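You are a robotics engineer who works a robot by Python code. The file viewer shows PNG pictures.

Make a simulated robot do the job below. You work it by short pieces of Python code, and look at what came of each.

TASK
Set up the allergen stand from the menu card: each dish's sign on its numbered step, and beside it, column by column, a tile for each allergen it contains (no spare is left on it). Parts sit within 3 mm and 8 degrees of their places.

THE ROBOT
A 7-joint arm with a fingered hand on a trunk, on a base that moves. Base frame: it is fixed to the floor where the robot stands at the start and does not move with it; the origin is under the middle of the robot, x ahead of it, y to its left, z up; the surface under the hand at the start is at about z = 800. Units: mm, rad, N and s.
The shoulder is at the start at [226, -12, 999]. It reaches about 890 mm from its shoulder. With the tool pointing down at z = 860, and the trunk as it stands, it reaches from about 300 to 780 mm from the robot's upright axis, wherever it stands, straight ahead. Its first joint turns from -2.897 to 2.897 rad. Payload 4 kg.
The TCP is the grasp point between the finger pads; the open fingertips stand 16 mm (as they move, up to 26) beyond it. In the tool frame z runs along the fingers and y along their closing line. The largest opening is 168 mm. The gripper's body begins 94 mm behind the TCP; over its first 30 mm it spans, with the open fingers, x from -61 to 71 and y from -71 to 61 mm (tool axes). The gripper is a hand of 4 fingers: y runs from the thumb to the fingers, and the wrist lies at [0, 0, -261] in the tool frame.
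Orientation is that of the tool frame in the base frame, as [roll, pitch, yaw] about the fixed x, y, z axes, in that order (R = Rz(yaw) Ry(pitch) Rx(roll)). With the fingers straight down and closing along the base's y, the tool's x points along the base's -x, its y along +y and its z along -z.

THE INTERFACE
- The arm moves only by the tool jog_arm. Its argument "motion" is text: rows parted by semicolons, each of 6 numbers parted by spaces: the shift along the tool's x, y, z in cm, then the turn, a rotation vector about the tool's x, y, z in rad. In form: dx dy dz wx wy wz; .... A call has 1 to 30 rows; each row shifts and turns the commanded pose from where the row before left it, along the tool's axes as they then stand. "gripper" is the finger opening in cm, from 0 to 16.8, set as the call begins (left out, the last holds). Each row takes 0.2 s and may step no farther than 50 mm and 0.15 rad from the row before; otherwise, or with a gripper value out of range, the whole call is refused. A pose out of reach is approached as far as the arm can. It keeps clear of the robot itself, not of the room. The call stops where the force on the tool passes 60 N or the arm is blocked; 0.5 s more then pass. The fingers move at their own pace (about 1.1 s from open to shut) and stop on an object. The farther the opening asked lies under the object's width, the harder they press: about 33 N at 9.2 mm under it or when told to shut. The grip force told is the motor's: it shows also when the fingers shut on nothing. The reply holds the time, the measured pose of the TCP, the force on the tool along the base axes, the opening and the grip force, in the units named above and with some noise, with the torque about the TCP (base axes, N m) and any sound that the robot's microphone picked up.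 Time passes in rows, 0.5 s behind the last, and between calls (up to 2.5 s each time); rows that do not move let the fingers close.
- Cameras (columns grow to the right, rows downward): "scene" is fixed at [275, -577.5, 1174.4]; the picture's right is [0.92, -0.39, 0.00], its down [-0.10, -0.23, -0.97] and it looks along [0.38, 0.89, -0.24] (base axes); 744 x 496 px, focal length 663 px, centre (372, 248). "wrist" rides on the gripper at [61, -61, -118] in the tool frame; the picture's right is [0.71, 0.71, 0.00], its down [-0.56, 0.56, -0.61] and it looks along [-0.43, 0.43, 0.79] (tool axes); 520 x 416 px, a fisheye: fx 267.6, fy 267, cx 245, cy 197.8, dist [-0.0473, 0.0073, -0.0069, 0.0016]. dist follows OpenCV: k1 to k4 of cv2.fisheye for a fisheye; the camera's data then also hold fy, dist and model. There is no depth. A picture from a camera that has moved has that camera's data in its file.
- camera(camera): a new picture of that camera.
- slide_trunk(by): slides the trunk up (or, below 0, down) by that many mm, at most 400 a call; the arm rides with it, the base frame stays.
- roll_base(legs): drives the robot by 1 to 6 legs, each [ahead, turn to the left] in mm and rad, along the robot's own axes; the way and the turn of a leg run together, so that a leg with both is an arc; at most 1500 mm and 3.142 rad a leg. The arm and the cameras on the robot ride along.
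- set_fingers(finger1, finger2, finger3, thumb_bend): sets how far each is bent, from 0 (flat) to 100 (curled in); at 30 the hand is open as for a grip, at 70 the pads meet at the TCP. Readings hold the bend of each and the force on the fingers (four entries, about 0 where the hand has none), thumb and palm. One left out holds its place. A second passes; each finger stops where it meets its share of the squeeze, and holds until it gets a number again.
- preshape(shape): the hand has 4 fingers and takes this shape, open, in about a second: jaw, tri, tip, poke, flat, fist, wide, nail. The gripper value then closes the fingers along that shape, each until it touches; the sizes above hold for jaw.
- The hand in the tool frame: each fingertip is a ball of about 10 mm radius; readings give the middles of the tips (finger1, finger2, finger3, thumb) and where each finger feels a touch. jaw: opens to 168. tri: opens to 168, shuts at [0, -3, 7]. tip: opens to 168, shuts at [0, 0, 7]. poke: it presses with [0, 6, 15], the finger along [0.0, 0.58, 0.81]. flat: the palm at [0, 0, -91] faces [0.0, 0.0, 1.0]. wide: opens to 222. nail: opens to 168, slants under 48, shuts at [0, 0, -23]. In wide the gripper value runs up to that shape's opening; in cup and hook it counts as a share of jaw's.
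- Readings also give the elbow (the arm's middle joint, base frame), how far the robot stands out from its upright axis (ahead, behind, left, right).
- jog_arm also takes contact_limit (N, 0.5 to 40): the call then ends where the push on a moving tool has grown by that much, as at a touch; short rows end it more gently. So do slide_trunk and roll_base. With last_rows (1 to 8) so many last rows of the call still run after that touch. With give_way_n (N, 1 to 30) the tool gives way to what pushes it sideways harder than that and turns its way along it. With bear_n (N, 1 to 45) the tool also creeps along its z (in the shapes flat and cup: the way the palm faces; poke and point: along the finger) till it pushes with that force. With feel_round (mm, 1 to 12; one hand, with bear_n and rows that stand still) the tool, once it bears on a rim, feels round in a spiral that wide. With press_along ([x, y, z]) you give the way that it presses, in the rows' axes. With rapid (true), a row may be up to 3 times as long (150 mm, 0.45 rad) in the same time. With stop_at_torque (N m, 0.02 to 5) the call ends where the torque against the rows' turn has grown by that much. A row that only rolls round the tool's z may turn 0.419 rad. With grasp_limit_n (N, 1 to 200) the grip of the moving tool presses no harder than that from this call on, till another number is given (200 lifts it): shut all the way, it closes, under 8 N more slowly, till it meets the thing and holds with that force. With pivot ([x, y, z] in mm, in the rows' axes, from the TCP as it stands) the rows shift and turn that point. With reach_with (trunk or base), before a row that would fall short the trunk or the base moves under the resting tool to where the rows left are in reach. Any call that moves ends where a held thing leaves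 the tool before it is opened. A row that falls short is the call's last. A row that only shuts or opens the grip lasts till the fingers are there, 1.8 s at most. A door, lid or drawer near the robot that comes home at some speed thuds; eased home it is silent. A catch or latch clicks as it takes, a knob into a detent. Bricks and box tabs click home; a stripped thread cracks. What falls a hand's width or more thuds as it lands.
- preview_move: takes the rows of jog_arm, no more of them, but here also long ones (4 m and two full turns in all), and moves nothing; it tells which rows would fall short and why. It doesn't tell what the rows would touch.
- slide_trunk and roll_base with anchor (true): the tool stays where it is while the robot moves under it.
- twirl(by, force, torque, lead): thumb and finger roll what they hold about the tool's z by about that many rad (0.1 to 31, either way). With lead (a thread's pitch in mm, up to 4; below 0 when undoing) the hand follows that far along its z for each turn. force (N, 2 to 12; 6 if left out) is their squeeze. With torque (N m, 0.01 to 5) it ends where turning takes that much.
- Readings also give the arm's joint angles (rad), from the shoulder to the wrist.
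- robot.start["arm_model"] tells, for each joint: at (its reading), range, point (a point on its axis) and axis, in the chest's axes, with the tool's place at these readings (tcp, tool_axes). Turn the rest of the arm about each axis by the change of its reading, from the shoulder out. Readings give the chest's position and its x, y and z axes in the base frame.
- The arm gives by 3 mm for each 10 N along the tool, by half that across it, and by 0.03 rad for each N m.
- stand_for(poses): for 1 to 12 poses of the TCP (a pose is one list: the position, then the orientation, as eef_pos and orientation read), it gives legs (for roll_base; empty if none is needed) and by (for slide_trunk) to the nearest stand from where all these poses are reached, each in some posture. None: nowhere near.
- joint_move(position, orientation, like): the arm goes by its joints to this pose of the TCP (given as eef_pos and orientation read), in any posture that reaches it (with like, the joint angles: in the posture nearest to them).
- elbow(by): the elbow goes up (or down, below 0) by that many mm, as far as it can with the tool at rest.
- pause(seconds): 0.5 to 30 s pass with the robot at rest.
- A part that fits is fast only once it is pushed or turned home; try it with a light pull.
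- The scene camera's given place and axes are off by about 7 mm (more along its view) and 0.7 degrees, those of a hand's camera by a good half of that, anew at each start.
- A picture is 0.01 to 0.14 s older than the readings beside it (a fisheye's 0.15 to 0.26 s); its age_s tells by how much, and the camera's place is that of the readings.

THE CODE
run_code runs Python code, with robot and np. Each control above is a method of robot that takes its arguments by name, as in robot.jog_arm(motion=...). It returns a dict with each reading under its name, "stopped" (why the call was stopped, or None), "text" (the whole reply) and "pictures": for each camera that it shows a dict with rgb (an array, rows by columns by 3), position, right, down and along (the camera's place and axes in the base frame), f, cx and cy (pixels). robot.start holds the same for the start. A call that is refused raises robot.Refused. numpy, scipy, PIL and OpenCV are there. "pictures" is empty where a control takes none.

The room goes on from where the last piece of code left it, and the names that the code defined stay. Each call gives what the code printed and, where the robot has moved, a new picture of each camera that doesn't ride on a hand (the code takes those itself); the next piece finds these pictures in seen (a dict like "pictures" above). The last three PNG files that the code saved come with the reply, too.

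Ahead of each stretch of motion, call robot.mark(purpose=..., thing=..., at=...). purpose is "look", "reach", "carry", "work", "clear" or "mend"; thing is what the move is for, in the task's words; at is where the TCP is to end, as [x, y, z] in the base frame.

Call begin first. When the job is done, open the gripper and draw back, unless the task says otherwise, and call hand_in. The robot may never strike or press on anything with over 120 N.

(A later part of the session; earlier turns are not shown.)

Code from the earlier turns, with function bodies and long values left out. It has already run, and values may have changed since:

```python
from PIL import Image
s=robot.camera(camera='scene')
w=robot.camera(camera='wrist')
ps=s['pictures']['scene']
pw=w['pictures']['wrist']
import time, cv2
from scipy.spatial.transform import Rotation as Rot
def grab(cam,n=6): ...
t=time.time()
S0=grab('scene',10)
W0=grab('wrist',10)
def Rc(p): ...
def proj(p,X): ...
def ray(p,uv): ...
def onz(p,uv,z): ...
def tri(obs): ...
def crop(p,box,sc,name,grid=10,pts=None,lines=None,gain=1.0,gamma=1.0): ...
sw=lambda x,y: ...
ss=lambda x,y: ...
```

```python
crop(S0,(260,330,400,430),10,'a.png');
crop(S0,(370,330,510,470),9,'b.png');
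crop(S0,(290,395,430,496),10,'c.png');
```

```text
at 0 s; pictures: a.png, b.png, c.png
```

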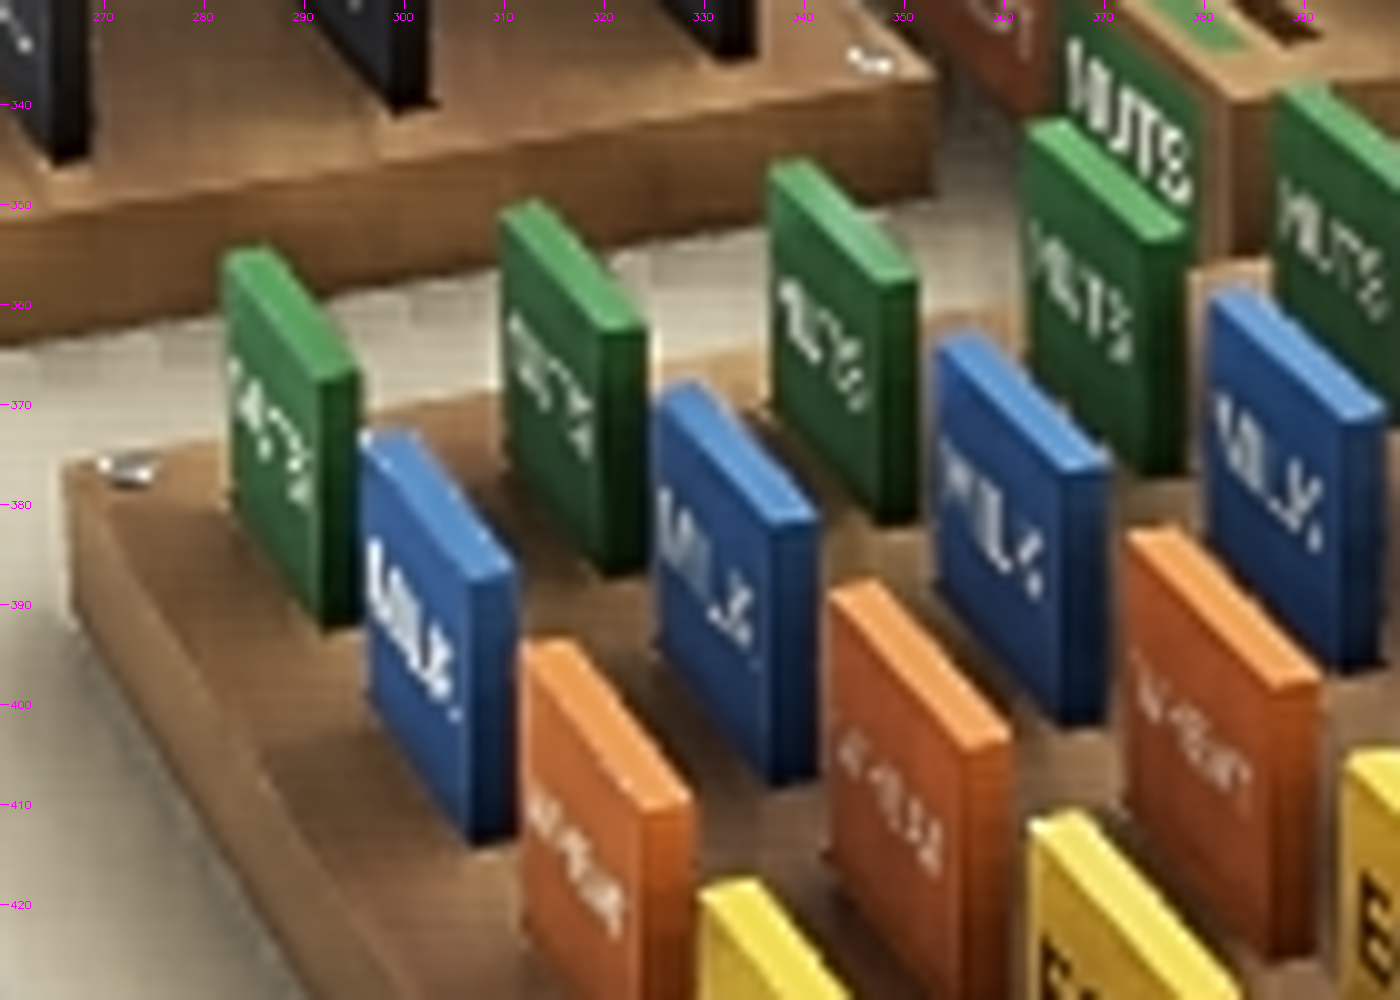

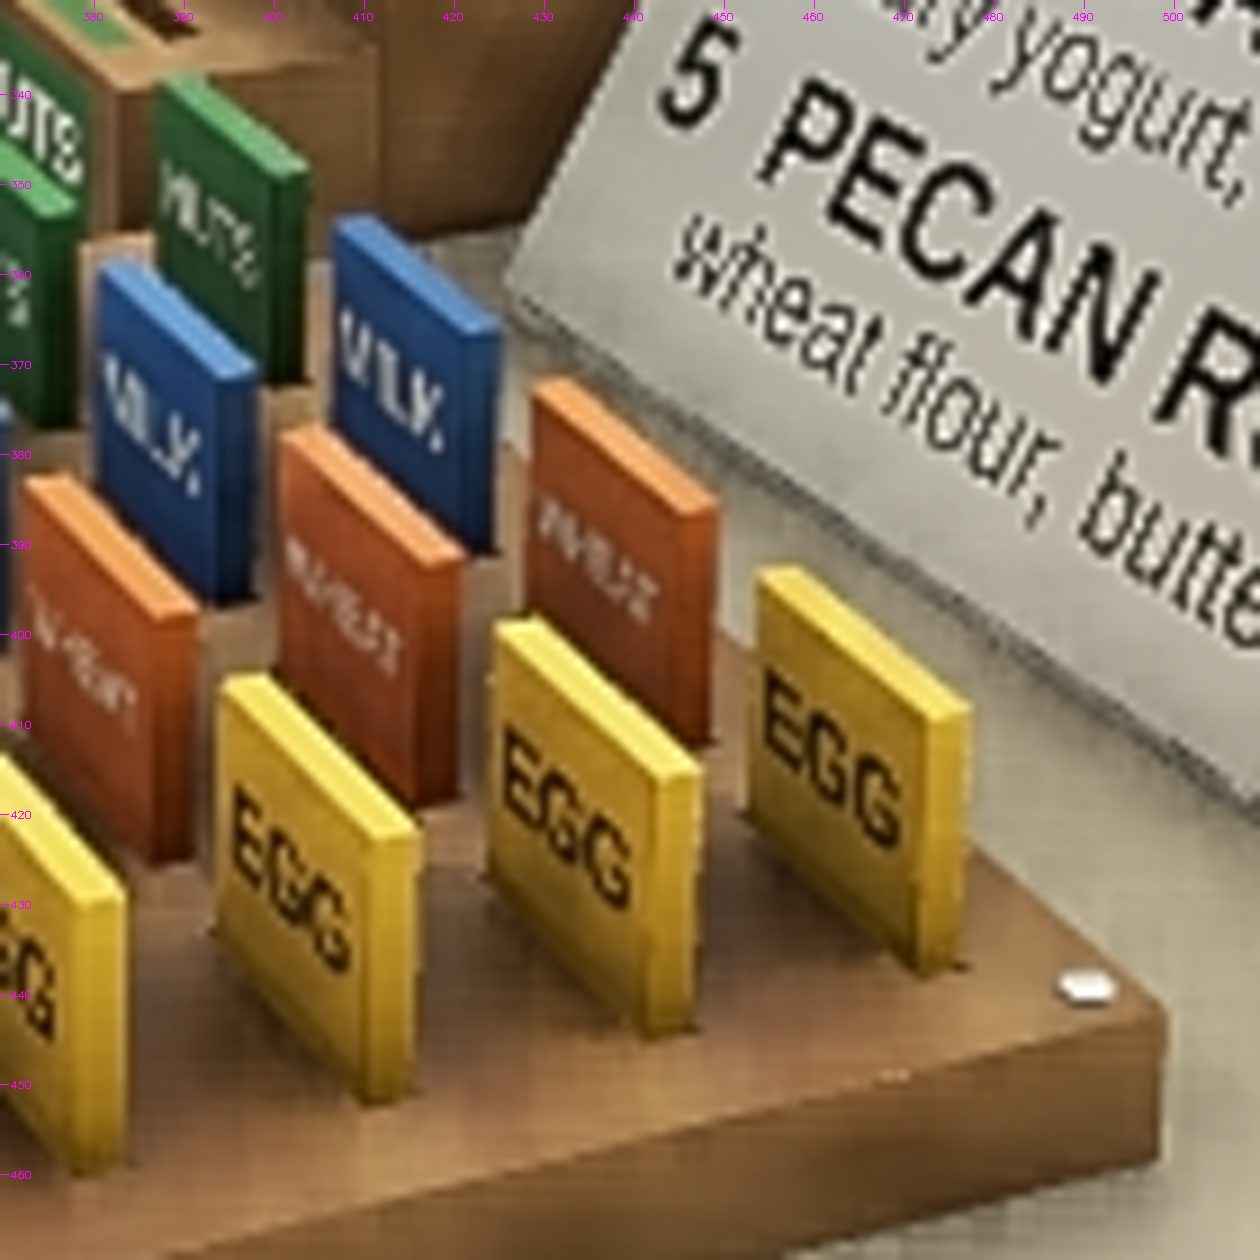

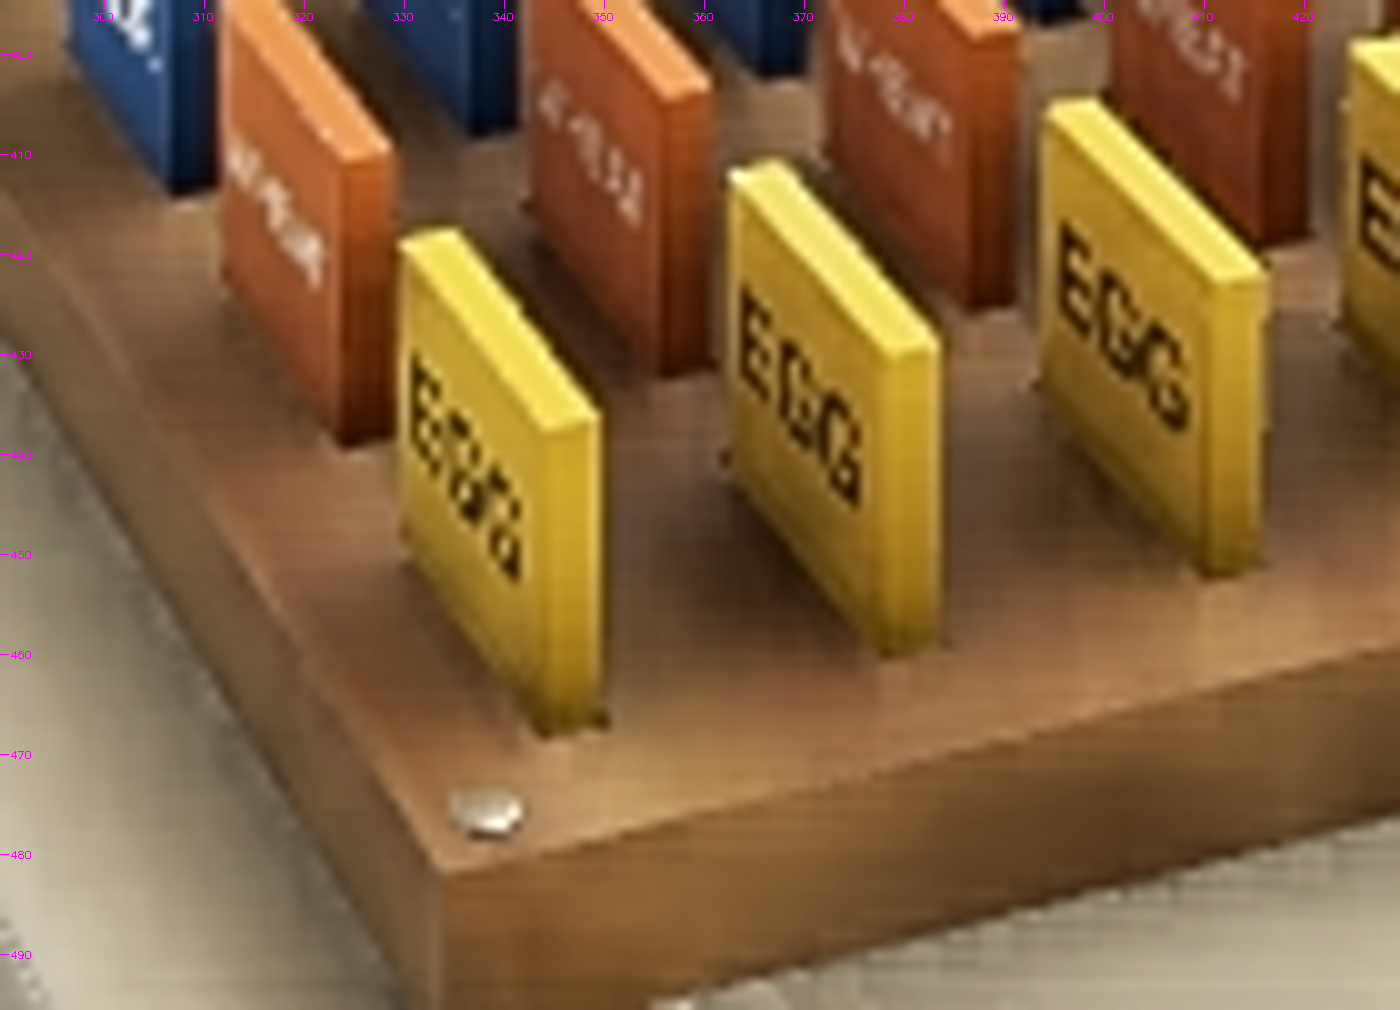

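```python
from scipy.optimize import least_squares
P0=dict(zt=800,tx=542,ty=48,ta=0,th=20,TLx=90,TLy=125,ins=7,px=36,py=58,t=6,w=40,e=30,
 sx=530,sy=365,sa=0,sh=20,SLx=75,SLy=108,spx=46,spy=96,st=6,sw=80,se=30,
 kx=620,ky=230,ka=0,D=45,H=25,H0=45,W=320,ds=18,slw=8,c0=30,cp=48,sll=42,g0=245,gl=82,dp=7,pw=9,pl=40,
 s0=0,s1=0,s2=0,s3=0,s4=0,s5=0,w0=0,w1=0,w2=0,w3=0,w4=0,w5=0)
def loc(x,y,a,pts):
    pts=np.atleast_2d(np.array(pts,float)); c,s=np.cos(a),np.sin(a)
    return np.c_[x+c*pts[:,0]-s*pts[:,1],y+s*pts[:,0]+c*pts[:,1],pts[:,2]]
TL=lambda P,pts:loc(P['tx'],P['ty'],P['ta'],pts)+[0,0,P['zt']+P['th']]
SL=lambda P,pts:loc(P['sx'],P['sy'],P['sa'],pts)+[0,0,P['zt']+P['sh']]
KL=lambda P,pts:loc(P['kx'],P['ky'],P['ka'],pts)+[0,0,P['zt']]
# tile i (0..4 along x), j (0 egg,1 wheat,2 milk,3 nuts); a,b in -1..1, c 0..1
tile=lambda P,i,j,a=0,b=0,c=1:TL(P,[(i-2)*P['px']+a*P['t']/2,(j-1.5)*P['py']+b*P['w']/2,c*P['e']])[0]
sign=lambda P,i,j,a=0,b=0,c=1:SL(P,[(i-1)*P['spx']+a*P['st']/2,(j-.5)*P['spy']+b*P['sw']/2,c*P['se']])[0]
tcor=lambda P,a,b,c,ins=0:TL(P,[a*(P['TLx']-ins*P['ins']),b*(P['TLy']-ins*P['ins']),-P['th']*(1-c)+ins*1.0])[0]
scor=lambda P,a,b,c,ins=0:SL(P,[a*(P['SLx']-ins*P['ins']),b*(P['SLy']-ins*P['ins']),-P['sh']*(1-c)+ins*1.0])[0]
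# stand: k=0 lowest; col 0 nuts,1 wheat,2 egg,3 milk,4 sign
slot=lambda P,k,c,a=0,b=0:KL(P,[k*P['D']+P['ds']+a*P['slw']/2,(P['c0']+c*P['cp']+b*P['sll']/2) if c<4 else P['g0']+b*P['gl']/2,P['H0']+k*P['H']])[0]
patch=lambda P,k,c,a=0,b=0:KL(P,[k*P['D']+P['dp']+a*P['pw']/2,P['c0']+c*P['cp']+b*P['pl']/2,P['H0']+k*P['H']])[0]
kcor=lambda P,kd,kh,b:KL(P,[kd*P['D'],b*P['W'],P['H0']+kh*P['H']])[0]
def cal(p,P):
    pre='w' if 'dist' in p else 's'
    v=np.array([P[pre+str(i)] for i in range(6)]); R=Rc(p)
    U,_,Vt=np.linalg.svd(R); R=U@Vt
    q=dict(p); q['position']=p['position']+v[:3]@R; R2=Rot.from_rotvec(v[3:]/1000).as_matrix().T@R
    q['right'],q['down'],q['along']=R2; return q
V={'S0':S0,'W0':W0}
OBS=[]
def add(v,box,sc,lst,sig=0.5):
    for f,args,(x,y) in lst: OBS.append((v,f,args,np.array([box[0]+(x+.5)/sc-.5,box[1]+(y+.5)/sc-.5]),sig))
add('S0',(260,330),10,[(tile,(0,3,-1,1,1),(222,254)),(tile,(0,3,1,-1,1),(360,371)),(tile,(1,3,-1,1,1),(499,207)),(tile,(1,3,1,-1,1),(647,325)),(tile,(2,3,-1,1,1),(767,165)),(tile,(2,3,1,-1,1),(918,275)),(tile,(3,3,-1,1,1),(1024,125)),(tile,(3,3,1,-1,1),(1187,230)),
 (tile,(0,2,-1,-1,1),(470,583)),(tile,(0,2,1,-1,1),(517,575)),(tile,(1,2,-1,-1,1),(771,523)),(tile,(1,2,1,-1,1),(818,516)),(tile,(2,2,-1,-1,1),(1062,472)),(tile,(2,2,-1,1,1),(936,342)),(tile,(0,2,-1,-1,0),(472,846)),(tile,(1,2,-1,-1,0),(772,787)),(tile,(0,3,-1,-1,0),(322,632)),
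 (tile,(0,1,-1,1,1),(522,647)),(tile,(0,1,-1,-1,1),(640,811)),(tile,(1,1,-1,1,1),(830,590)),(tile,(1,1,-1,-1,1),(961,749)),(tcor,(-1,1,1),(62,465)),(tcor,(-1,1,0),(70,615)),(tcor,(-1,1,1,1),(127,468)),(scor,(1,-1,1),(938,78)),(scor,(1,-1,0),(937,195))])
add('S0',(370,330),9,[(tile,(4,3,1,-1,1),(308,167)),(tile,(4,3,-1,1,1),(157,82)),(tile,(4,2,-1,1,1),(333,220)),(tile,(4,2,1,-1,1),(503,328)),(tile,(4,1,-1,1,1),(532,383)),(tile,(4,1,1,-1,1),(720,505)),(tile,(4,0,-1,1,1),(756,572)),(tile,(4,0,1,-1,1),(972,708)),(tile,(4,0,-1,-1,0),(920,975)),(tile,(3,0,-1,1,1),(495,625)),(tile,(3,0,1,-1,1),(703,770)),(tile,(3,0,-1,-1,0),(648,1038)),(tcor,(1,-1,1),(1168,1012)),(tcor,(1,-1,0),(1160,1158)),(tcor,(1,-1,1,1),(1087,987))])
add('S0',(290,395),10,[(tile,(0,0,-1,1,1),(399,237)),(tile,(0,0,-1,-1,1),(541,432)),(tile,(0,0,1,-1,1),(602,418)),(tile,(0,0,-1,-1,0),(543,738)),(tile,(1,0,-1,1,1),(728,171)),(tile,(1,0,1,-1,1),(940,342)),(tile,(1,0,-1,-1,0),(880,660)),(tile,(2,0,-1,1,1),(1046,106)),(tile,(2,0,1,-1,1),(1270,272)),(tcor,(-1,-1,1),(440,875)),(tcor,(-1,-1,1,1),(487,812))])
add('S0',(200,260),8,[(scor,(-1,-1,1),(425,743)),(scor,(-1,-1,0),(427,848)),(scor,(-1,1,1),(130,293)),(scor,(-1,-1,1,1),(455,719)),(scor,(1,-1,1,1),(1176,607)),
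 (sign,(0,0,-1,-1,1),(523,517)),(sign,(0,0,1,-1,1),(551,512)),(sign,(0,0,-1,-1,0),(524,690)),(sign,(0,0,-1,1,1),(374,333)),(sign,(1,0,-1,-1,1),(795,481)),(sign,(1,0,1,-1,1),(823,477)),(sign,(1,0,-1,-1,0),(796,648)),(sign,(1,0,-1,1,1),(628,303)),(sign,(2,0,-1,-1,1),(1057,444)),(sign,(2,0,-1,-1,0),(1057,607)),
 (sign,(0,1,-1,1,1),(238,157)),(sign,(0,1,-1,-1,1),(357,304)),(sign,(0,1,-1,-1,0),(360,460)),(sign,(1,1,-1,1,1),(464,131)),(sign,(1,1,-1,-1,1),(603,272)),(sign,(1,1,-1,-1,0),(605,427)),(sign,(2,1,-1,1,1),(688,106)),(sign,(2,1,-1,-1,1),(840,245)),(sign,(2,1,-1,-1,0),(840,396))])
add('S0',(290,185),7,[(kcor,(0,0,1),(50,577)),(kcor,(1,1,1),(203,456)),(kcor,(2,2,1),(356,340)),(kcor,(3,3,1),(504,222)),(kcor,(4,4,1),(650,106)),(kcor,(0,0,0),(648,1088)),(kcor,(1,1,0),(860,914)),(kcor,(2,2,0),(1062,745)),(kcor,(3,3,0),(1255,582)),(kcor,(1,0,0),(855,1055)),(kcor,(2,1,0),(1056,885)),
 (slot,(0,0),(661,1013)),(slot,(0,1),(553,923)),(slot,(0,2),(455,842)),(slot,(0,3),(365,771)),(slot,(0,4),(222,657)),(slot,(1,0),(858,848)),(slot,(1,1),(738,768)),(slot,(1,2),(633,696)),(slot,(1,3),(535,629)),(slot,(1,4),(385,527)),(slot,(2,0),(1053,686)),(slot,(2,1),(924,616)),(slot,(2,2),(810,552)),(slot,(2,3),(705,493)),(slot,(2,4),(543,402)),(slot,(3,1),(1105,467)),(slot,(3,2),(983,410)),(slot,(3,4),(695,278)),(slot,(4,1),(1282,319)),(slot,(4,2),(1153,270)),(slot,(4,3),(1032,224)),(slot,(4,4),(852,156)),
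 (slot,(0,0,-1,1),(608,984)),(slot,(0,0,1,-1),(716,1043)),(slot,(1,0,-1,1),(803,822)),(slot,(1,0,1,-1),(914,874)),(slot,(0,4,1,-1),(302,712)),(slot,(1,4,1,-1),(469,577)),(slot,(0,4,-1,-1),(277,715)),
 (patch,(0,0),(614,1018)),(patch,(0,2),(408,847)),(patch,(0,3),(322,774)),(patch,(1,0),(814,853)),(patch,(1,2),(590,699)),(patch,(1,3),(495,633)),(patch,(2,0),(1005,690)),(patch,(2,2),(766,555)),(patch,(2,3),(664,496)),(patch,(3,0),(1198,531)),(patch,(3,2),(940,412)),(patch,(3,3),(833,360)),(patch,(0,0,-1,1),(562,988)),(patch,(0,0,1,-1),(666,1049)),(patch,(0,0,-1,-1),(638,1053))])
add('W0',(110,30),4,[(tcor,(-1,-1,1,1),(310,80)),(tcor,(1,-1,1,1),(75,377)),(tcor,(-1,1,1,1),(721,451)),(scor,(-1,-1,1,1),(841,581)),(scor,(1,-1,1,1),(634,734)),
 (tile,(0,0),(333,169)),(tile,(1,0),(270,238)),(tile,(2,0),(216,304)),(tile,(3,0),(165,369)),(tile,(4,0),(119,428)),(tile,(0,1),(448,263)),(tile,(1,1),(386,328)),(tile,(2,1),(327,393)),(tile,(3,1),(273,453)),(tile,(0,2),(558,361)),(tile,(1,2),(494,424)),(tile,(2,2),(435,482)),(tile,(3,2),(378,535)),(tile,(4,2),(326,586)),(tile,(1,3),(594,508)),(tile,(2,3),(535,561)),(tile,(3,3),(478,611)),(tile,(4,3),(426,654)),
 (patch,(0,0),(547,757)),(patch,(0,2),(691,861)),(patch,(0,3),(752,904)),(patch,(1,0),(485,842)),(patch,(1,2),(635,937)),(patch,(1,3),(700,976)),(patch,(2,0),(426,924)),(patch,(2,2),(581,1013)),(patch,(2,3),(645,1047)),(patch,(3,0),(367,1003)),(patch,(3,2),(524,1082)),(patch,(3,3),(593,1113)),(patch,(4,0),(310,1077)),(patch,(4,2),(470,1149)),(patch,(4,3),(540,1177))],0.6)
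PRI={**{f's{i}':(0,s) for i,s in enumerate([4,4,7,8,8,8])},**{f'w{i}':(0,s) for i,s in enumerate([2.3,2.3,4,4.5,4.5,4.5])},'zt':(800,5)}
def fit(P,keys=None,extra=None):
    keys=keys or list(P)
    def res(x):
        Q=dict(P); Q.update(zip(keys,x)); C={v:cal(V[v],Q) for v in set(o[0] for o in OBS)}
        r=[(proj(C[v],f(Q,*a))[0]-uv)/s for v,f,a,uv,s in OBS]
        return np.r_[np.concatenate(r),[(Q[k]-m)/s for k,(m,s) in PRI.items()]]
    o=least_squares(res,[P[k] for k in keys],loss='soft_l1',f_scale=2,x_scale='jac')
    Q=dict(P); Q.update(zip(keys,o.x)); sd=np.sqrt(np.diag(np.linalg.pinv(o.jac.T@o.jac)))
    return Q,dict(zip(keys,sd)),o.fun
P,sd,r=fit(P0)
print({k:(round(P[k],3),round(sd[k],2)) for k in P}); print(np.std(r))
rr=r[:2*len(OBS)].reshape(-1,2)
for o,q in zip(OBS,rr):
    if np.abs(q).max()>1.8: print(o[0],o[2],q)
cs=cal(S0,P); cw=cal(W0,P)
print('card', onz(cs,[(425.3,361),(610,488)],P['zt']+2), tri([(cs,(425.3,361)),(cw,(209.5,204.5))]))
```

```text
{'zt': (np.float64(803.25), np.float64(4.37)), 'tx': (np.float64(546.152), np.float64(3.36)), 'ty': (np.float64(48.625), np.float64(3.4)), 'ta': (np.float64(0.007), np.float64(0.0)), 'th': (np.float64(19.501), np.float64(0.55)), 'TLx': (np.float64(90.746), np.float64(1.07)), 'TLy': (np.float64(123.319), np.float64(1.45)), 'ins': (np.float64(6.613), np.float64(0.28)), 'px': (np.float64(35.609), np.float64(0.41)), 'py': (np.float64(57.291), np.float64(0.67)), 't': (np.float64(5.557), np.float64(0.22)), 'w': (np.float64(39.576), np.float64(0.57)), 'e': (np.float64(32.665), np.float64(0.43)), 'sx': (np.float64(529.806), np.float64(3.93)), 'sy': (np.float64(385.66), np.float64(6.15)), 'sa': (np.float64(0.007), np.float64(0.0)), 'sh': (np.float64(19.228), np.float64(0.63)), 'SLx': (np.float64(73.846), np.float64(0.9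)), 'SLy': (np.float64(133.388), np.float64(1.96)), 'spx': (np.float64(49.358), np.float64(0.62)), 'spy': (np.float64(126.93), np.float64(1.86)), 'st': (np.float64(5.327), np.float64(0.53)), 'sw': (np.float64(107.863), np.float64(1.8)), 'se': (np.float64(32.175), np.float64(0.51)), 'kx': (np.float64(624.451), np.float64(4.2)), 'ky': (np.float64(192.017), np.float64(4.58)), 'ka': (np.float64(0.005), np.float64(0.0)), 'D': (np.float64(44.55), np.float64(0.53)), 'H': (np.float64(29.696), np.float64(0.36)), 'H0': (np.float64(34.2), np.float64(0.85)), 'W': (np.float64(399.07), np.float64(5.29)), 'ds': (np.float64(18.617), np.float64(0.53)), 'slw': (np.float64(6.49), np.float64(0.8)), 'c0': (np.float64(36.806), np.float64(0.92)), 'cp': (np.float64(57.469), np.float64(0.75)), 'sll': (np.float64(38.659), np.float64(1.73)), 'g0': (np.float64(310.162), np.float64(4.11)), 'gl': (np.float64(102.569), np.float64(3.36)), 'dp': (np.float64(8.018), np.float64(0.51)), 'pw': (np.float64(6.204), np.float64(0.94)), 'pl': (np.float64(38.651), np.float64(1.72)), 's0': (np.float64(2.872), np.float64(2.99)), 's1': (np.float64(-5.329), np.float64(2.97)), 's2': (np.float64(-10.176), np.float64(7.75)), 's3': (np.float64(1.371), np.float64(1.47)), 's4': (np.float64(4.926), np.float64(3.78)), 's5': (np.float64(-4.24), np.float64(1.72)), 'w0': (np.float64(1.042), np.float64(2.22)), 'w1': (np.float64(-1.366), np.float64(2.35)), 'w2': (np.float64(8.152), np.float64(4.59)), 'w3': (np.float64(1.144), np.float64(3.15)), 'w4': (np.float64(0.939), np.float64(3.78)), 'w5': (np.float64(1.395), np.float64(3.41))}
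0.44679460080639805
card [[ 680.41963846  171.3316537   805.24972019]
 [ 705.99333369 -161.3621154   805.24972019]] (array([676.52641208, 164.13012691, 808.81631188]), [array([-0.,  0.]), array([-0.,  0.])])
at 0 s; pictures: none, as the robot has not moved
```

```python
BL=onz(cs,[(425.3,361)],P['zt']+2)[0]; BR=onz(cs,[(610,488)],P['zt']+2)[0]
u=(BR-BL)/np.linalg.norm(BR-BL)
def onplane(p,uv,X,n):
    d=ray(p,uv)[0]; return p['position']+d*((X-p['position'])@n/(d@n))
print(onplane(cs,(520,170),BL,u),onplane(cs,(744,209),BR,u))
print('table edge',onz(cs,[(190,300),(292,496),(147,217)],P['zt']),onz(cw,[(200,20),(300,110),(380,205)],P['zt']))
print('base corner',onz(cw,[(320,45)],200),onz(cw,[(320,45)],300))
O=[np.pi,0,np.pi/2]
pts=[tile(P,0,0),tile(P,0,3),tile(P,4,0),sign(P,0,1),sign(P,0,0),slot(P,4,4)+[0,0,30],slot(P,4,4)+[0,0,110],slot(P,4,1)+[0,0,110],slot(P,0,0)+[0,0,30],slot(P,0,4)+[0,0,30]]
print(np.round(pts))
r=robot.stand_for(poses=[list(map(float,p))+O for p in pts]); print(r['text'])
Image.fromarray(S0['rgb'].astype(np.uint8)).crop((0,0,400,300)).resize((1400,1050),Image.LANCZOS).save('a.png')
```

```text
[ 827.92052455  182.66983631 1063.3219697 ] [ 849.79362305 -150.30839238 1065.16736424]
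table edge [[ 418.29552949  571.50735226  803.24972019]
 [ 422.03992414  -53.39145899  803.24972019]
 [ 413.99305284 1374.5713067   803.24972019]] [[415.14456895 -90.68094226 803.24972019]
 [410.8466526  138.4431586  803.24972019]
 [404.96964543 448.13264381 803.24972019]]
base corner [[215.56064751 217.66997295 200.        ]] [[230.8139073  193.49070918 300.        ]]
[[ 476.  -38.  855.]
 [ 474.  134.  855.]
 [ 618.  -37.  855.]
 [ 480.  449.  855.]
 [ 481.  322.  855.]
 [ 820.  503.  986.]
 [ 820.  503. 1066.]
 [ 821.  287. 1066.]
 [ 643.  229.  867.]
 [ 642.  502.  867.]]
legs: None
by: None
at 0 s; pictures: scene, a.png
```

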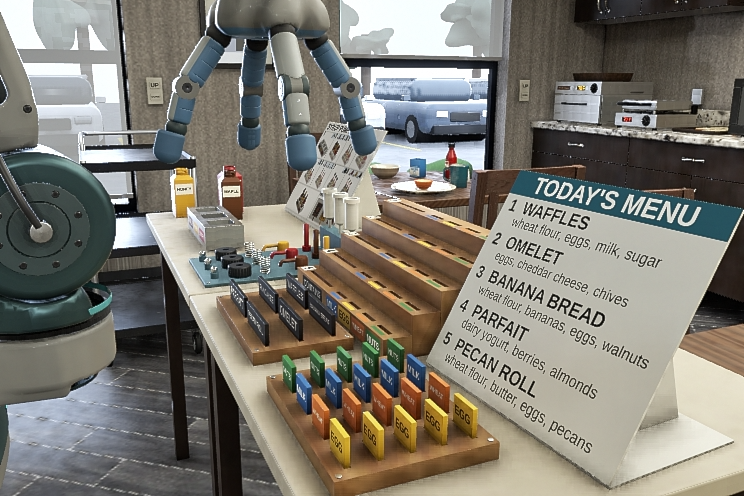

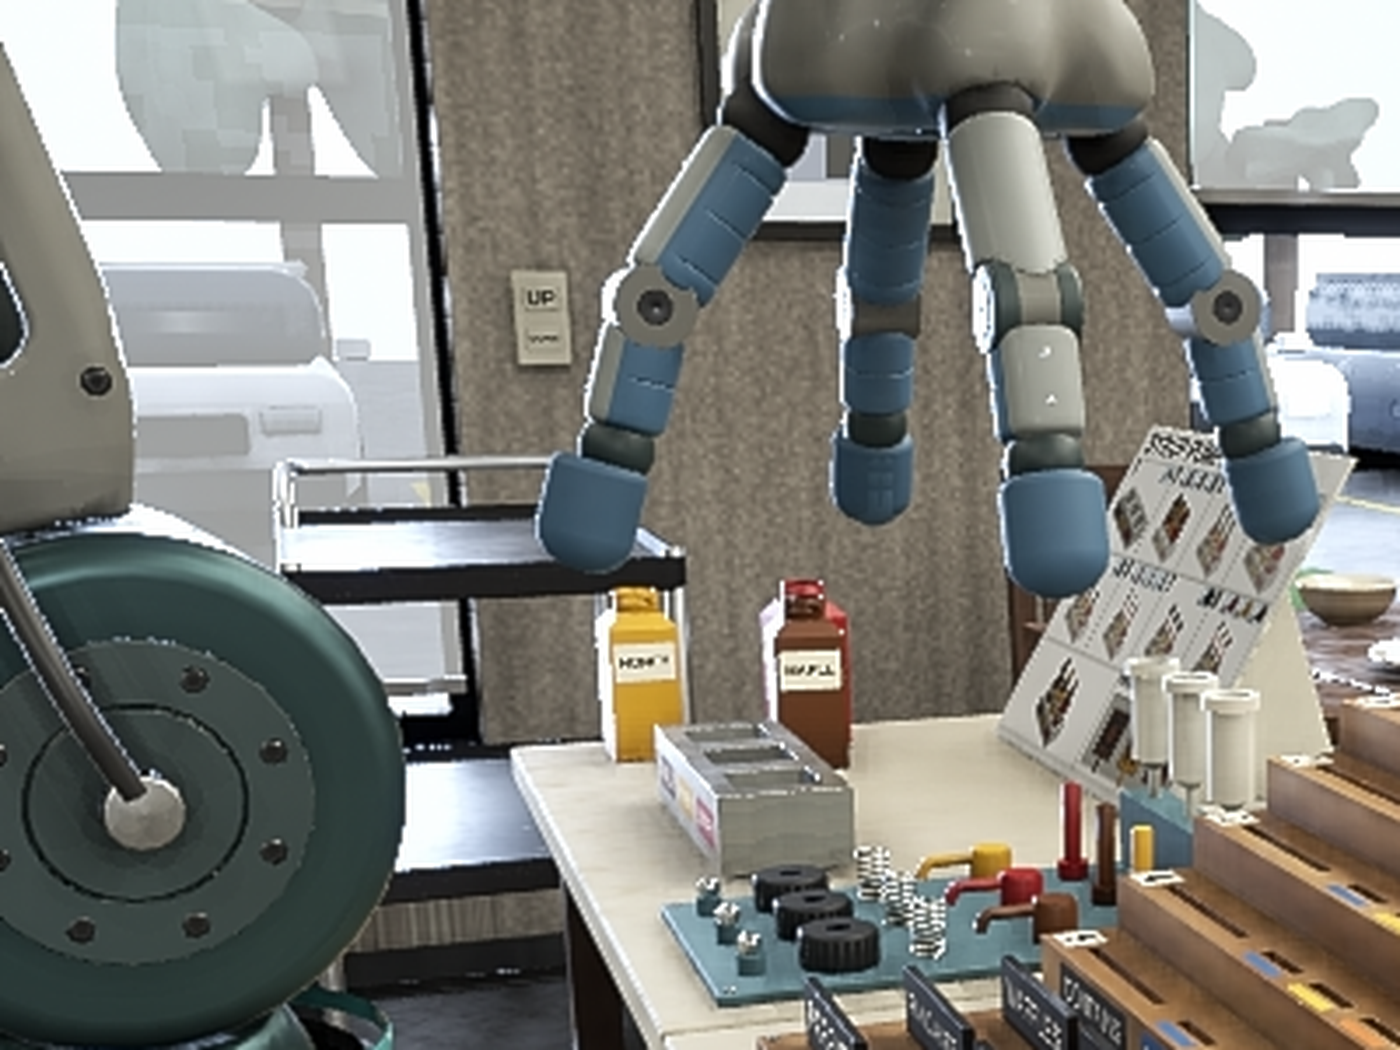

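```python
def sf(pts):
    r=robot.stand_for(poses=[list(map(float,p))+O for p in pts]); return r['text'].replace('\n',' ')
print(sf([pts[5]])); print(sf([pts[6]])); print(sf([pts[3],pts[4],pts[5],pts[5]+[0,0,30]])); print(sf([pts[0],pts[1],pts[2],slot(P,4,3)+[0,0,60]]))
print(sf([pts[0],pts[1],pts[2],pts[3],pts[4],pts[5]+[0,0,30]]))
AM=robot.start['arm_model']; q0=np.array(AM['at']); rng=np.array(AM['range'])
def fk(q):
    R=np.eye(3); t=np.zeros(3); J=[]
    for i in range(7):
        a=np.array(AM['axis'][i]); a=a/np.linalg.norm(a); p=np.array(AM['point'][i]); J.append((R@p+t,R@a))
        Ri=Rot.from_rotvec(a*(q[i]-q0[i])).as_matrix(); t=t+R@(p-Ri@p); R=R@Ri
    return R@np.array(AM['tcp'])+t,R@np.array(AM['tool_axes']).T,J
RD=np.array([[0,1,0],[1,0,0],[0,0,-1.]])
def ik(X,base,R=RD,qi=None,cz=1078):
    Rb=Rot.from_euler('z',base[2]).as_matrix(); x=Rb.T@(np.array(X)-[base[0],base[1],cz]); Rt=Rb.T@R
    qi=q0 if qi is None else qi
    def res(q):
        p,Rr,_=fk(q); return np.r_[p-x,300*Rot.from_matrix(Rr@Rt.T).as_rotvec(),0.3*(q-qi)]
    o=least_squares(res,np.clip(qi,rng[:,0]+.06,rng[:,1]-.06),bounds=(rng[:,0]+.05,rng[:,1]-.05)); return o.x,np.linalg.norm(o.fun[:6])
for base in [(0,300,0),(60,300,0),(100,300,0),(120,300,0),(100,300,.5),(100,330,1.2)]:
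    print(base,[round(ik(p,base)[1]) for p in pts+[pts[5]+[0,0,30]]])
```

```text
legs: [[0.0, 0.785], [318.2, 0.0], [0.0, -0.524]] by: 0.0
legs: [[0.0, 0.927], [375.0, 0.0], [0.0, -0.665]] by: 0.0
legs: [[0.0, 1.326], [618.5, 0.0], [0.0, -1.326]] by: 0.0
legs: [[0.0, 0.927], [375.0, 0.0], [0.0, -0.665]] by: 0.0
legs: [[0.0, 1.19], [403.9, 0.0], [0.0, -1.19]] by: -100.0
(0, 300, 0) [0, 0, 0, 0, 0, 68, 89, 71, 0, 0, 75]
(60, 300, 0) [0, 0, 0, 0, 0, 26, 48, 29, 0, 0, 33]
(100, 300, 0) [0, 0, 0, 0, 0, 0, 21, 0, 0, 0, 6]
(120, 300, 0) [0, 0, 0, 0, 0, 0, 8, 0, 0, 0, 0]
(100, 300, 0.5) [0, 0, 0, 0, 0, 0, 21, 6, 0, 0, 5]
(100, 330, 1.2) [0, 0, 0, 0, 0, 11, 33, 32, 0, 0, 18]
at 0 s; pictures: scene
```

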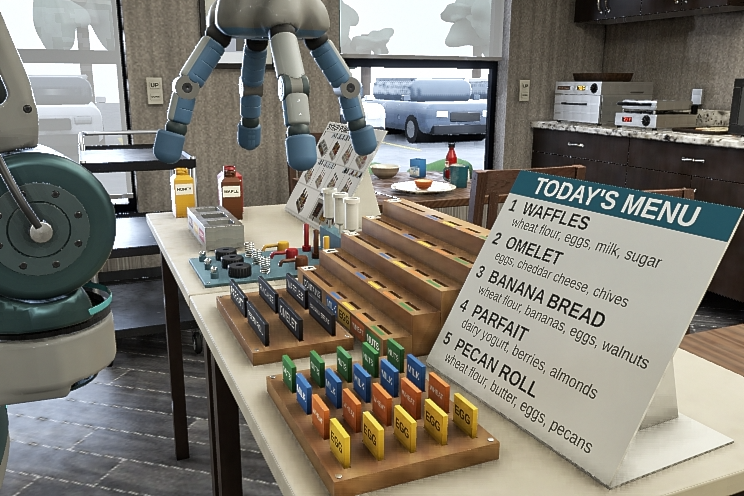

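```python
def rel(X,base):
    Rb=Rot.from_euler('z',base[2]).as_matrix(); return Rb.T@(np.array(X)-[base[0],base[1],0])+[1.7,3.5,0]
def sfb(pts,base):
    r=robot.stand_for(poses=[list(map(float,rel(p,base)))+[np.pi,0,np.pi/2-base[2]] for p in pts]); return r['legs']==[] and r['by']==0, r['text'].replace('\n',' ')
key=[pts[0],pts[3],pts[4],pts[5]+[0,0,30],slot(P,4,1)+[0,0,60]]
for base in [(120,375,0),(140,375,0),(150,375,0),(130,375,0.4),(140,330,0.3)]:
    print(base,[sfb([p],base)[0] for p in key])
print('legs',onz(cs,[(182,459)],0),onz(cw,[(315,120)],0), onplane(cs,(225,450),np.array([440,0,0]),np.array([1,0,0])),onplane(cs,(172,350),np.array([440,0,0]),np.array([1,0,0])))
print('table joint',onz(cs,[(190,296)],803))
print('housing',[np.round(onplane(cs,uv,np.array([226,-12,0]),np.array([0,1,0]))) for uv in [(115,350),(60,395),(115,220),(60,300)]])
```

```text
(120, 375, 0) [True, True, False, False, False]
(140, 375, 0) [True, False, False, False, False]
(150, 375, 0) [True, False, False, False, False]
(130, 375, 0.4) [False, False, True, False, False]
(140, 330, 0.3) [True, False, False, False, False]
legs [[ 464.6175902  1402.93322731    0.        ]] [[454.9769269 548.7154525   0.       ]] [440.         417.88811472 585.51943747] [ 440.         1204.46739943  457.71902894]
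table joint [[421.72433093 595.42583546 803.        ]]
housing [array([281., -12., 957.]), array([234., -12., 924.]), array([ 290.,  -12., 1070.]), array([ 243.,  -12., 1007.])]
at 0 s; pictures: scene
```

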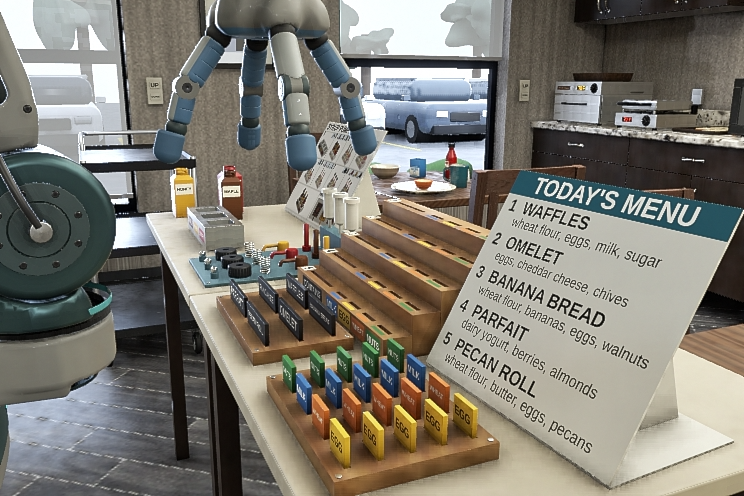

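```python
def Rof(o): return Rot.from_euler('xyz',o).as_matrix()
def rows_to(p0,R0,wps,smax=48,amax=0.14):
    rows=[];p=np.array(p0,float);R=R0.copy()
    for X,Rt in wps:
        X=np.array(X,float); rv=Rot.from_matrix(R.T@Rt).as_rotvec()
        n=max(1,int(np.ceil(max(np.linalg.norm(X-p)/smax,np.linalg.norm(rv)/amax))))
        d=(X-p)/n
        for i in range(n):
            rows.append(np.r_[R.T@d/10,rv/n]); R=R@Rot.from_rotvec(rv/n).as_matrix(); p=p+d
    return rows
fmt=lambda rows:'; '.join(' '.join('%.4f'%v for v in r) for r in rows)
p_s=np.array(robot.start['eef_pos']); R_s=Rof(robot.start['orientation'])
for base in [(100,375,0),(130,375,0),(150,375,0),(130,375,.4)]:
    Rt=Rot.from_euler('z',-base[2]).as_matrix()@RD
    print('==',base)
    for nm,seq in [('pecan',[pts[4]+[0,0,60],pts[4]]),('parfait',[pts[3]+[0,0,60],pts[3]]),('top sign',[pts[5]+[0,0,40],pts[5]]),('top wheat',[key[4],key[4]-[0,0,30]]),('egg',[pts[0]+[0,0,60],pts[0]])]:
        rows=rows_to(p_s,R_s,[(rel(x,base),Rt) for x in seq],smax=400,amax=1)
        print(nm,robot.preview_move(motion=fmt(rows))['text'])
```

```text
== (100, 375, 0)
pecan every row is in reach
fingertips at the last pose, as now bent (base frame): [[382.0, 43.0, 847.0], [474.0, -50.0, 847.0], [381.0, -143.0, 847.0], [288.0, -50.0, 847.0]]
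parfait every row is in reach
fingertips at the last pose, as now bent (base frame): [[381.0, 170.0, 847.0], [474.0, 77.0, 847.0], [381.0, -16.0, 847.0], [288.0, 77.0, 847.0]]
top sign every row is in reach
fingertips at the last pose, as now bent (base frame): [[721.0, 224.0, 979.0], [814.0, 131.0, 979.0], [720.0, 38.0, 979.0], [628.0, 131.0, 979.0]]
top wheat every row is in reach
fingertips at the last pose, as now bent (base frame): [[721.0, 8.0, 979.0], [814.0, -85.0, 979.0], [721.0, -178.0, 979.0], [628.0, -85.0, 979.0]]
egg every row is in reach
fingertips at the last pose, as now bent (base frame): [[376.0, -316.0, 848.0], [469.0, -409.0, 848.0], [375.0, -502.0, 848.0], [283.0, -409.0, 848.0]]
== (130, 375, 0)
pecan every row is in reach
fingertips at the last pose, as now bent (base frame): [[352.0, 43.0, 847.0], [444.0, -50.0, 847.0], [351.0, -143.0, 847.0], [258.0, -50.0, 847.0]]
parfait every row is in reach
fingertips at the last pose, as now bent (base frame): [[351.0, 170.0, 847.0], [444.0, 77.0, 847.0], [351.0, -16.0, 847.0], [258.0, 77.0, 847.0]]
top sign every row is in reach
fingertips at the last pose, as now bent (base frame): [[691.0, 224.0, 979.0], [784.0, 131.0, 979.0], [690.0, 38.0, 979.0], [598.0, 131.0, 979.0]]
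top wheat every row is in reach
fingertips at the last pose, as now bent (base frame): [[691.0, 8.0, 979.0], [784.0, -85.0, 979.0], [691.0, -178.0, 979.0], [598.0, -85.0, 979.0]]
egg every row is in reach
fingertips at the last pose, as now bent (base frame): [[346.0, -316.0, 848.0], [439.0, -409.0, 848.0], [345.0, -502.0, 848.0], [253.0, -409.0, 848.0]]
== (150, 375, 0)
pecan every row is in reach
fingertips at the last pose, as now bent (base frame): [[332.0, 43.0, 847.0], [424.0, -50.0, 847.0], [331.0, -143.0, 847.0], [238.0, -50.0, 847.0]]
parfait every row is in reach
fingertips at the last pose, as now bent (base frame): [[331.0, 170.0, 847.0], [424.0, 77.0, 847.0], [331.0, -16.0, 847.0], [238.0, 77.0, 847.0]]
top sign every row is in reach
fingertips at the last pose, as now bent (base frame): [[671.0, 224.0, 979.0], [764.0, 131.0, 979.0], [670.0, 38.0, 979.0], [578.0, 131.0, 979.0]]
top wheat every row is in reach
fingertips at the last pose, as now bent (base frame): [[672.0, 8.0, 979.0], [764.0, -85.0, 979.0], [671.0, -178.0, 979.0], [578.0, -84.0, 979.0]]
egg every row is in reach
fingertips at the last pose, as now bent (base frame): [[326.0, -316.0, 848.0], [419.0, -409.0, 848.0], [325.0, -502.0, 848.0], [233.0, -409.0, 848.0]]
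== (130, 375, 0.4)
pecan every row is in reach
fingertips at the last pose, as now bent (base frame): [[339.0, -97.0, 847.0], [388.0, -218.0, 847.0], [266.0, -268.0, 847.0], [217.0, -146.0, 847.0]]
parfait every row is in reach
fingertips at the last pose, as now bent (base frame): [[388.0, 21.0, 847.0], [437.0, -101.0, 847.0], [315.0, -150.0, 847.0], [266.0, -29.0, 847.0]]
top sign every row is in reach
fingertips at the last pose, as now bent (base frame): [[722.0, -62.0, 979.0], [771.0, -184.0, 979.0], [649.0, -233.0, 979.0], [600.0, -111.0, 979.0]]
top wheat every row is in reach
fingertips at the last pose, as now bent (base frame): [[639.0, -261.0, 979.0], [688.0, -383.0, 979.0], [566.0, -432.0, 979.0], [517.0, -310.0, 979.0]]
egg every row is in reach
fingertips at the last pose, as now bent (base frame): [[194.0, -425.0, 848.0], [243.0, -547.0, 848.0], [121.0, -597.0, 848.0], [72.0, -475.0, 848.0]]
at 0 s; pictures: scene
```

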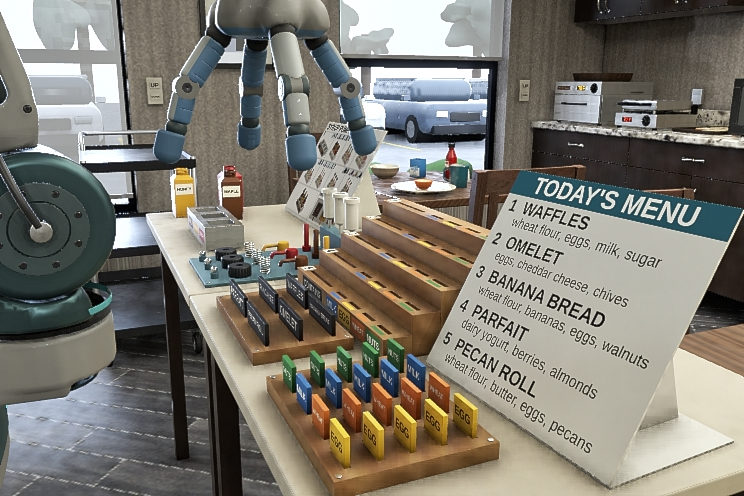

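```python
robot.mark(purpose='reach',thing='PECAN ROLL sign',at=[558,375,1128])
r=robot.roll_base(legs=[[0,1.234],[372,0],[0,-1.234]]); print(r['text'])
def snap(name,n=8):
    q=grab('wrist',n); q['eef']=np.array(LAST['eef_pos']); q['ori']=np.array(LAST['orientation']); V[name]=q; return q
LAST=r
W1=snap('W1')
print(W1['position'],W1['allpos'].std(0))
crop(W1,(0,0,520,416),3,'a.png',grid=20);
```

```text
time_s: 8.4
eef_pos: [555.4, 366.1, 1128.3]
orientation: [3.141, -0.001, 3.13]
ft_force: [-0.6, -0.5, 0.1]
torque: [-0.01, 0.01, -0.03]
width: 167.9
gripper_force: 0.0
shape: jaw
bend: [30.0, 30.0, 30.0, 30.0]
finger forces: [0.1, 0.0, 0.0, 0.1, 0.0, 0.0]
fingertips: [[93.4, -0.2, 7.5], [0.3, 94.2, 7.3], [-93.4, -0.2, 7.7], [0.1, -93.7, 7.0]]
joint angles: [0.072, -0.239, -0.412, 1.915, 0.003, 1.641, -1.405]
elbow: [275.0, 326.0, 1332.1]
trunk travel left (down, up): [-562.0, 28.0]
robot x, y, heading: [118.9, 348.7, -0.015]
stands out: [539.0, 262.0, 267.0, 267.0]
chest position: [119.7, 349.4, 1078.8]
chest axes: [[0.9999, -0.0117, 0.0], [0.0117, 0.9999, 0.0001], [0.0, -0.0001, 1.0]]
[ 492.4  306.3 1245.3] [5.68434189e-14 0.00000000e+00 0.00000000e+00]
at 8 s; pictures: scene, a.png
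```

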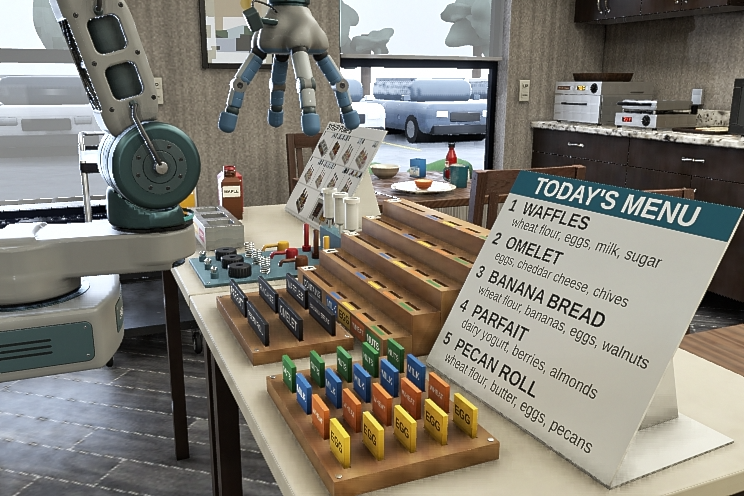

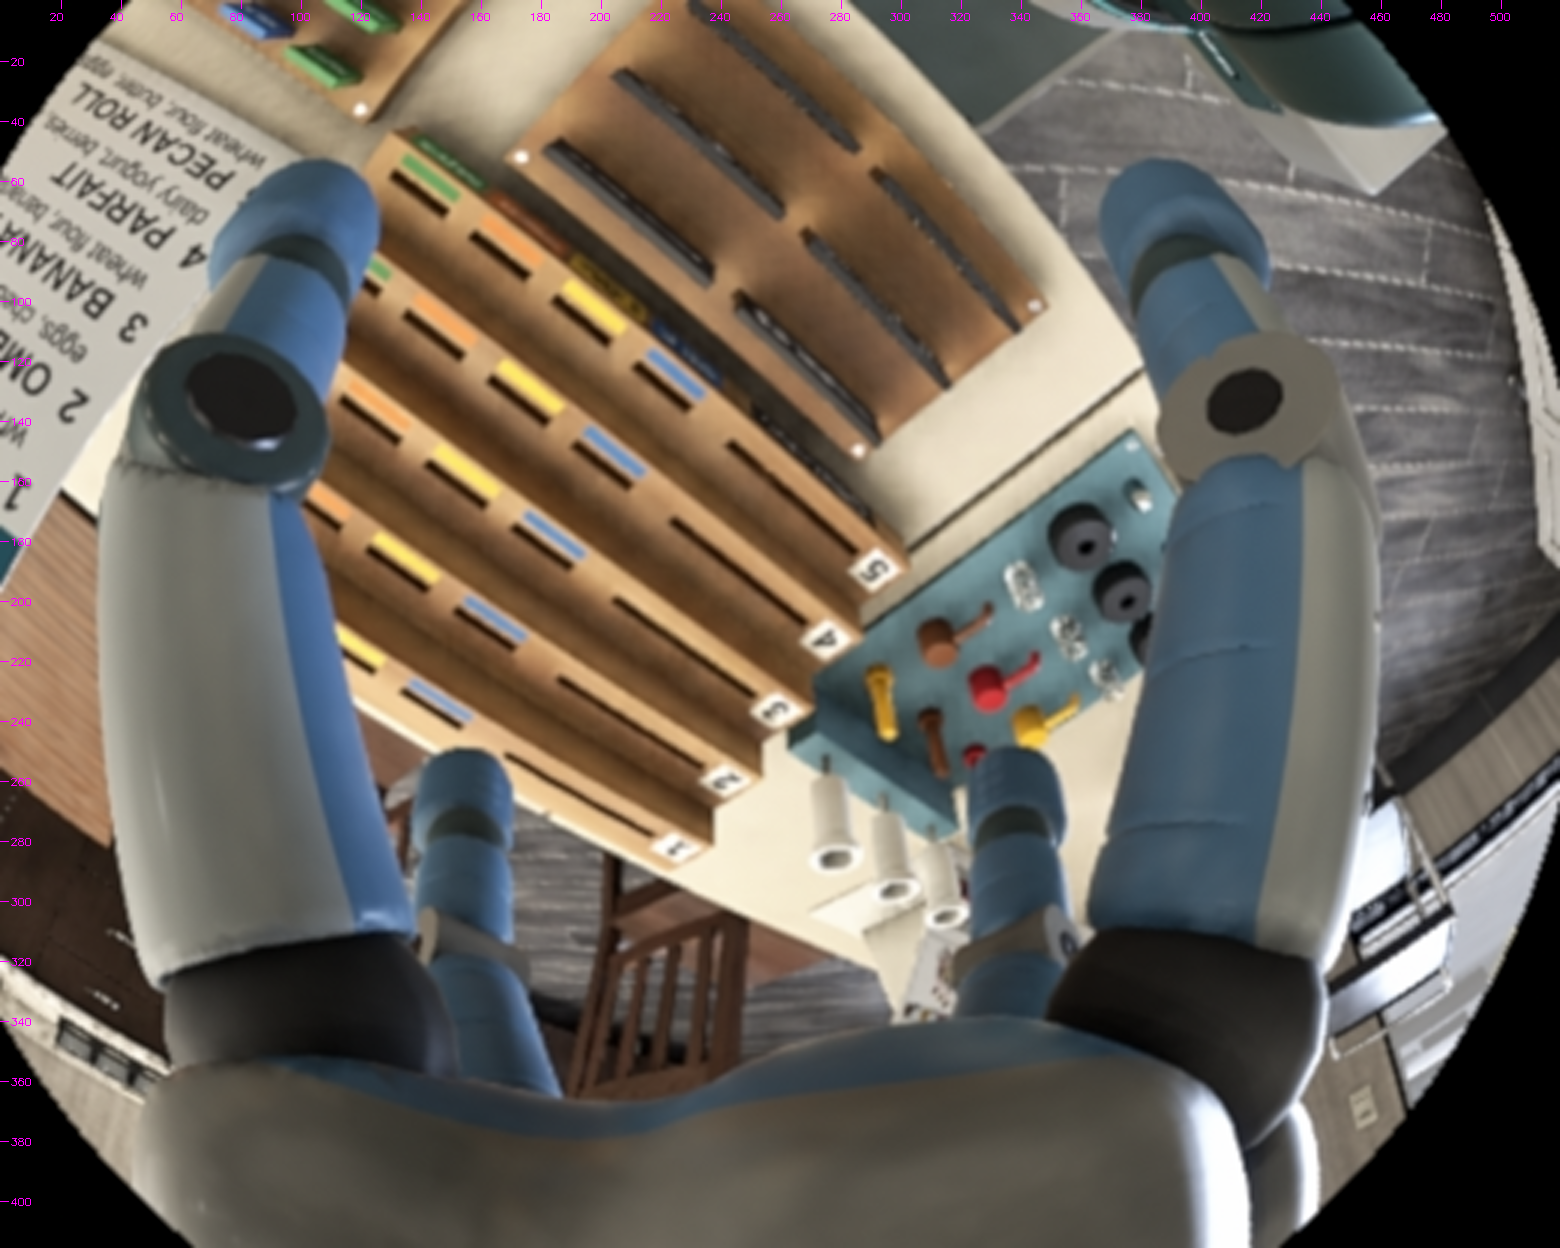

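```python
robot.mark(purpose='reach',thing='PECAN ROLL sign',at=[481,322,855])
r=robot.preshape(shape='tip'); print(r['text']); LAST=r
W2=snap('W2'); print(W2['position'])
S2=grab('scene',4)
crop(S2,(170,0,410,150),6,'a.png',grid=20);
```

```text
time_s: 9.3
eef_pos: [555.4, 366.2, 1128.3]
orientation: [3.141, -0.001, 3.13]
ft_force: [-1.1, 0.0, -0.5]
torque: [0.01, 0.02, 0.01]
width: 167.9
gripper_force: 0.2
shape: tip
bend: [6.0, 30.0, 6.0, 30.0]
finger forces: [0.1, 0.0, 0.0, 0.0, 0.0, 0.0]
fingertips: [[122.0, -0.3, -11.5], [0.3, 94.2, 7.3], [-122.4, -0.2, -10.9], [0.1, -93.7, 7.0]]
joint angles: [0.072, -0.237, -0.412, 1.915, -0.002, 1.641, -1.401]
elbow: [275.0, 326.0, 1332.1]
trunk travel left (down, up): [-562.0, 28.0]
robot x, y, heading: [119.0, 348.7, -0.015]
stands out: [570.0, 262.0, 267.0, 267.0]
chest position: [119.7, 349.5, 1078.8]
chest axes: [[0.9999, -0.0116, 0.0], [0.0116, 0.9999, -0.0001], [0.0, 0.0001, 1.0]]
[ 492.4  306.4 1245.3]
at 9 s; pictures: scene, a.png
```

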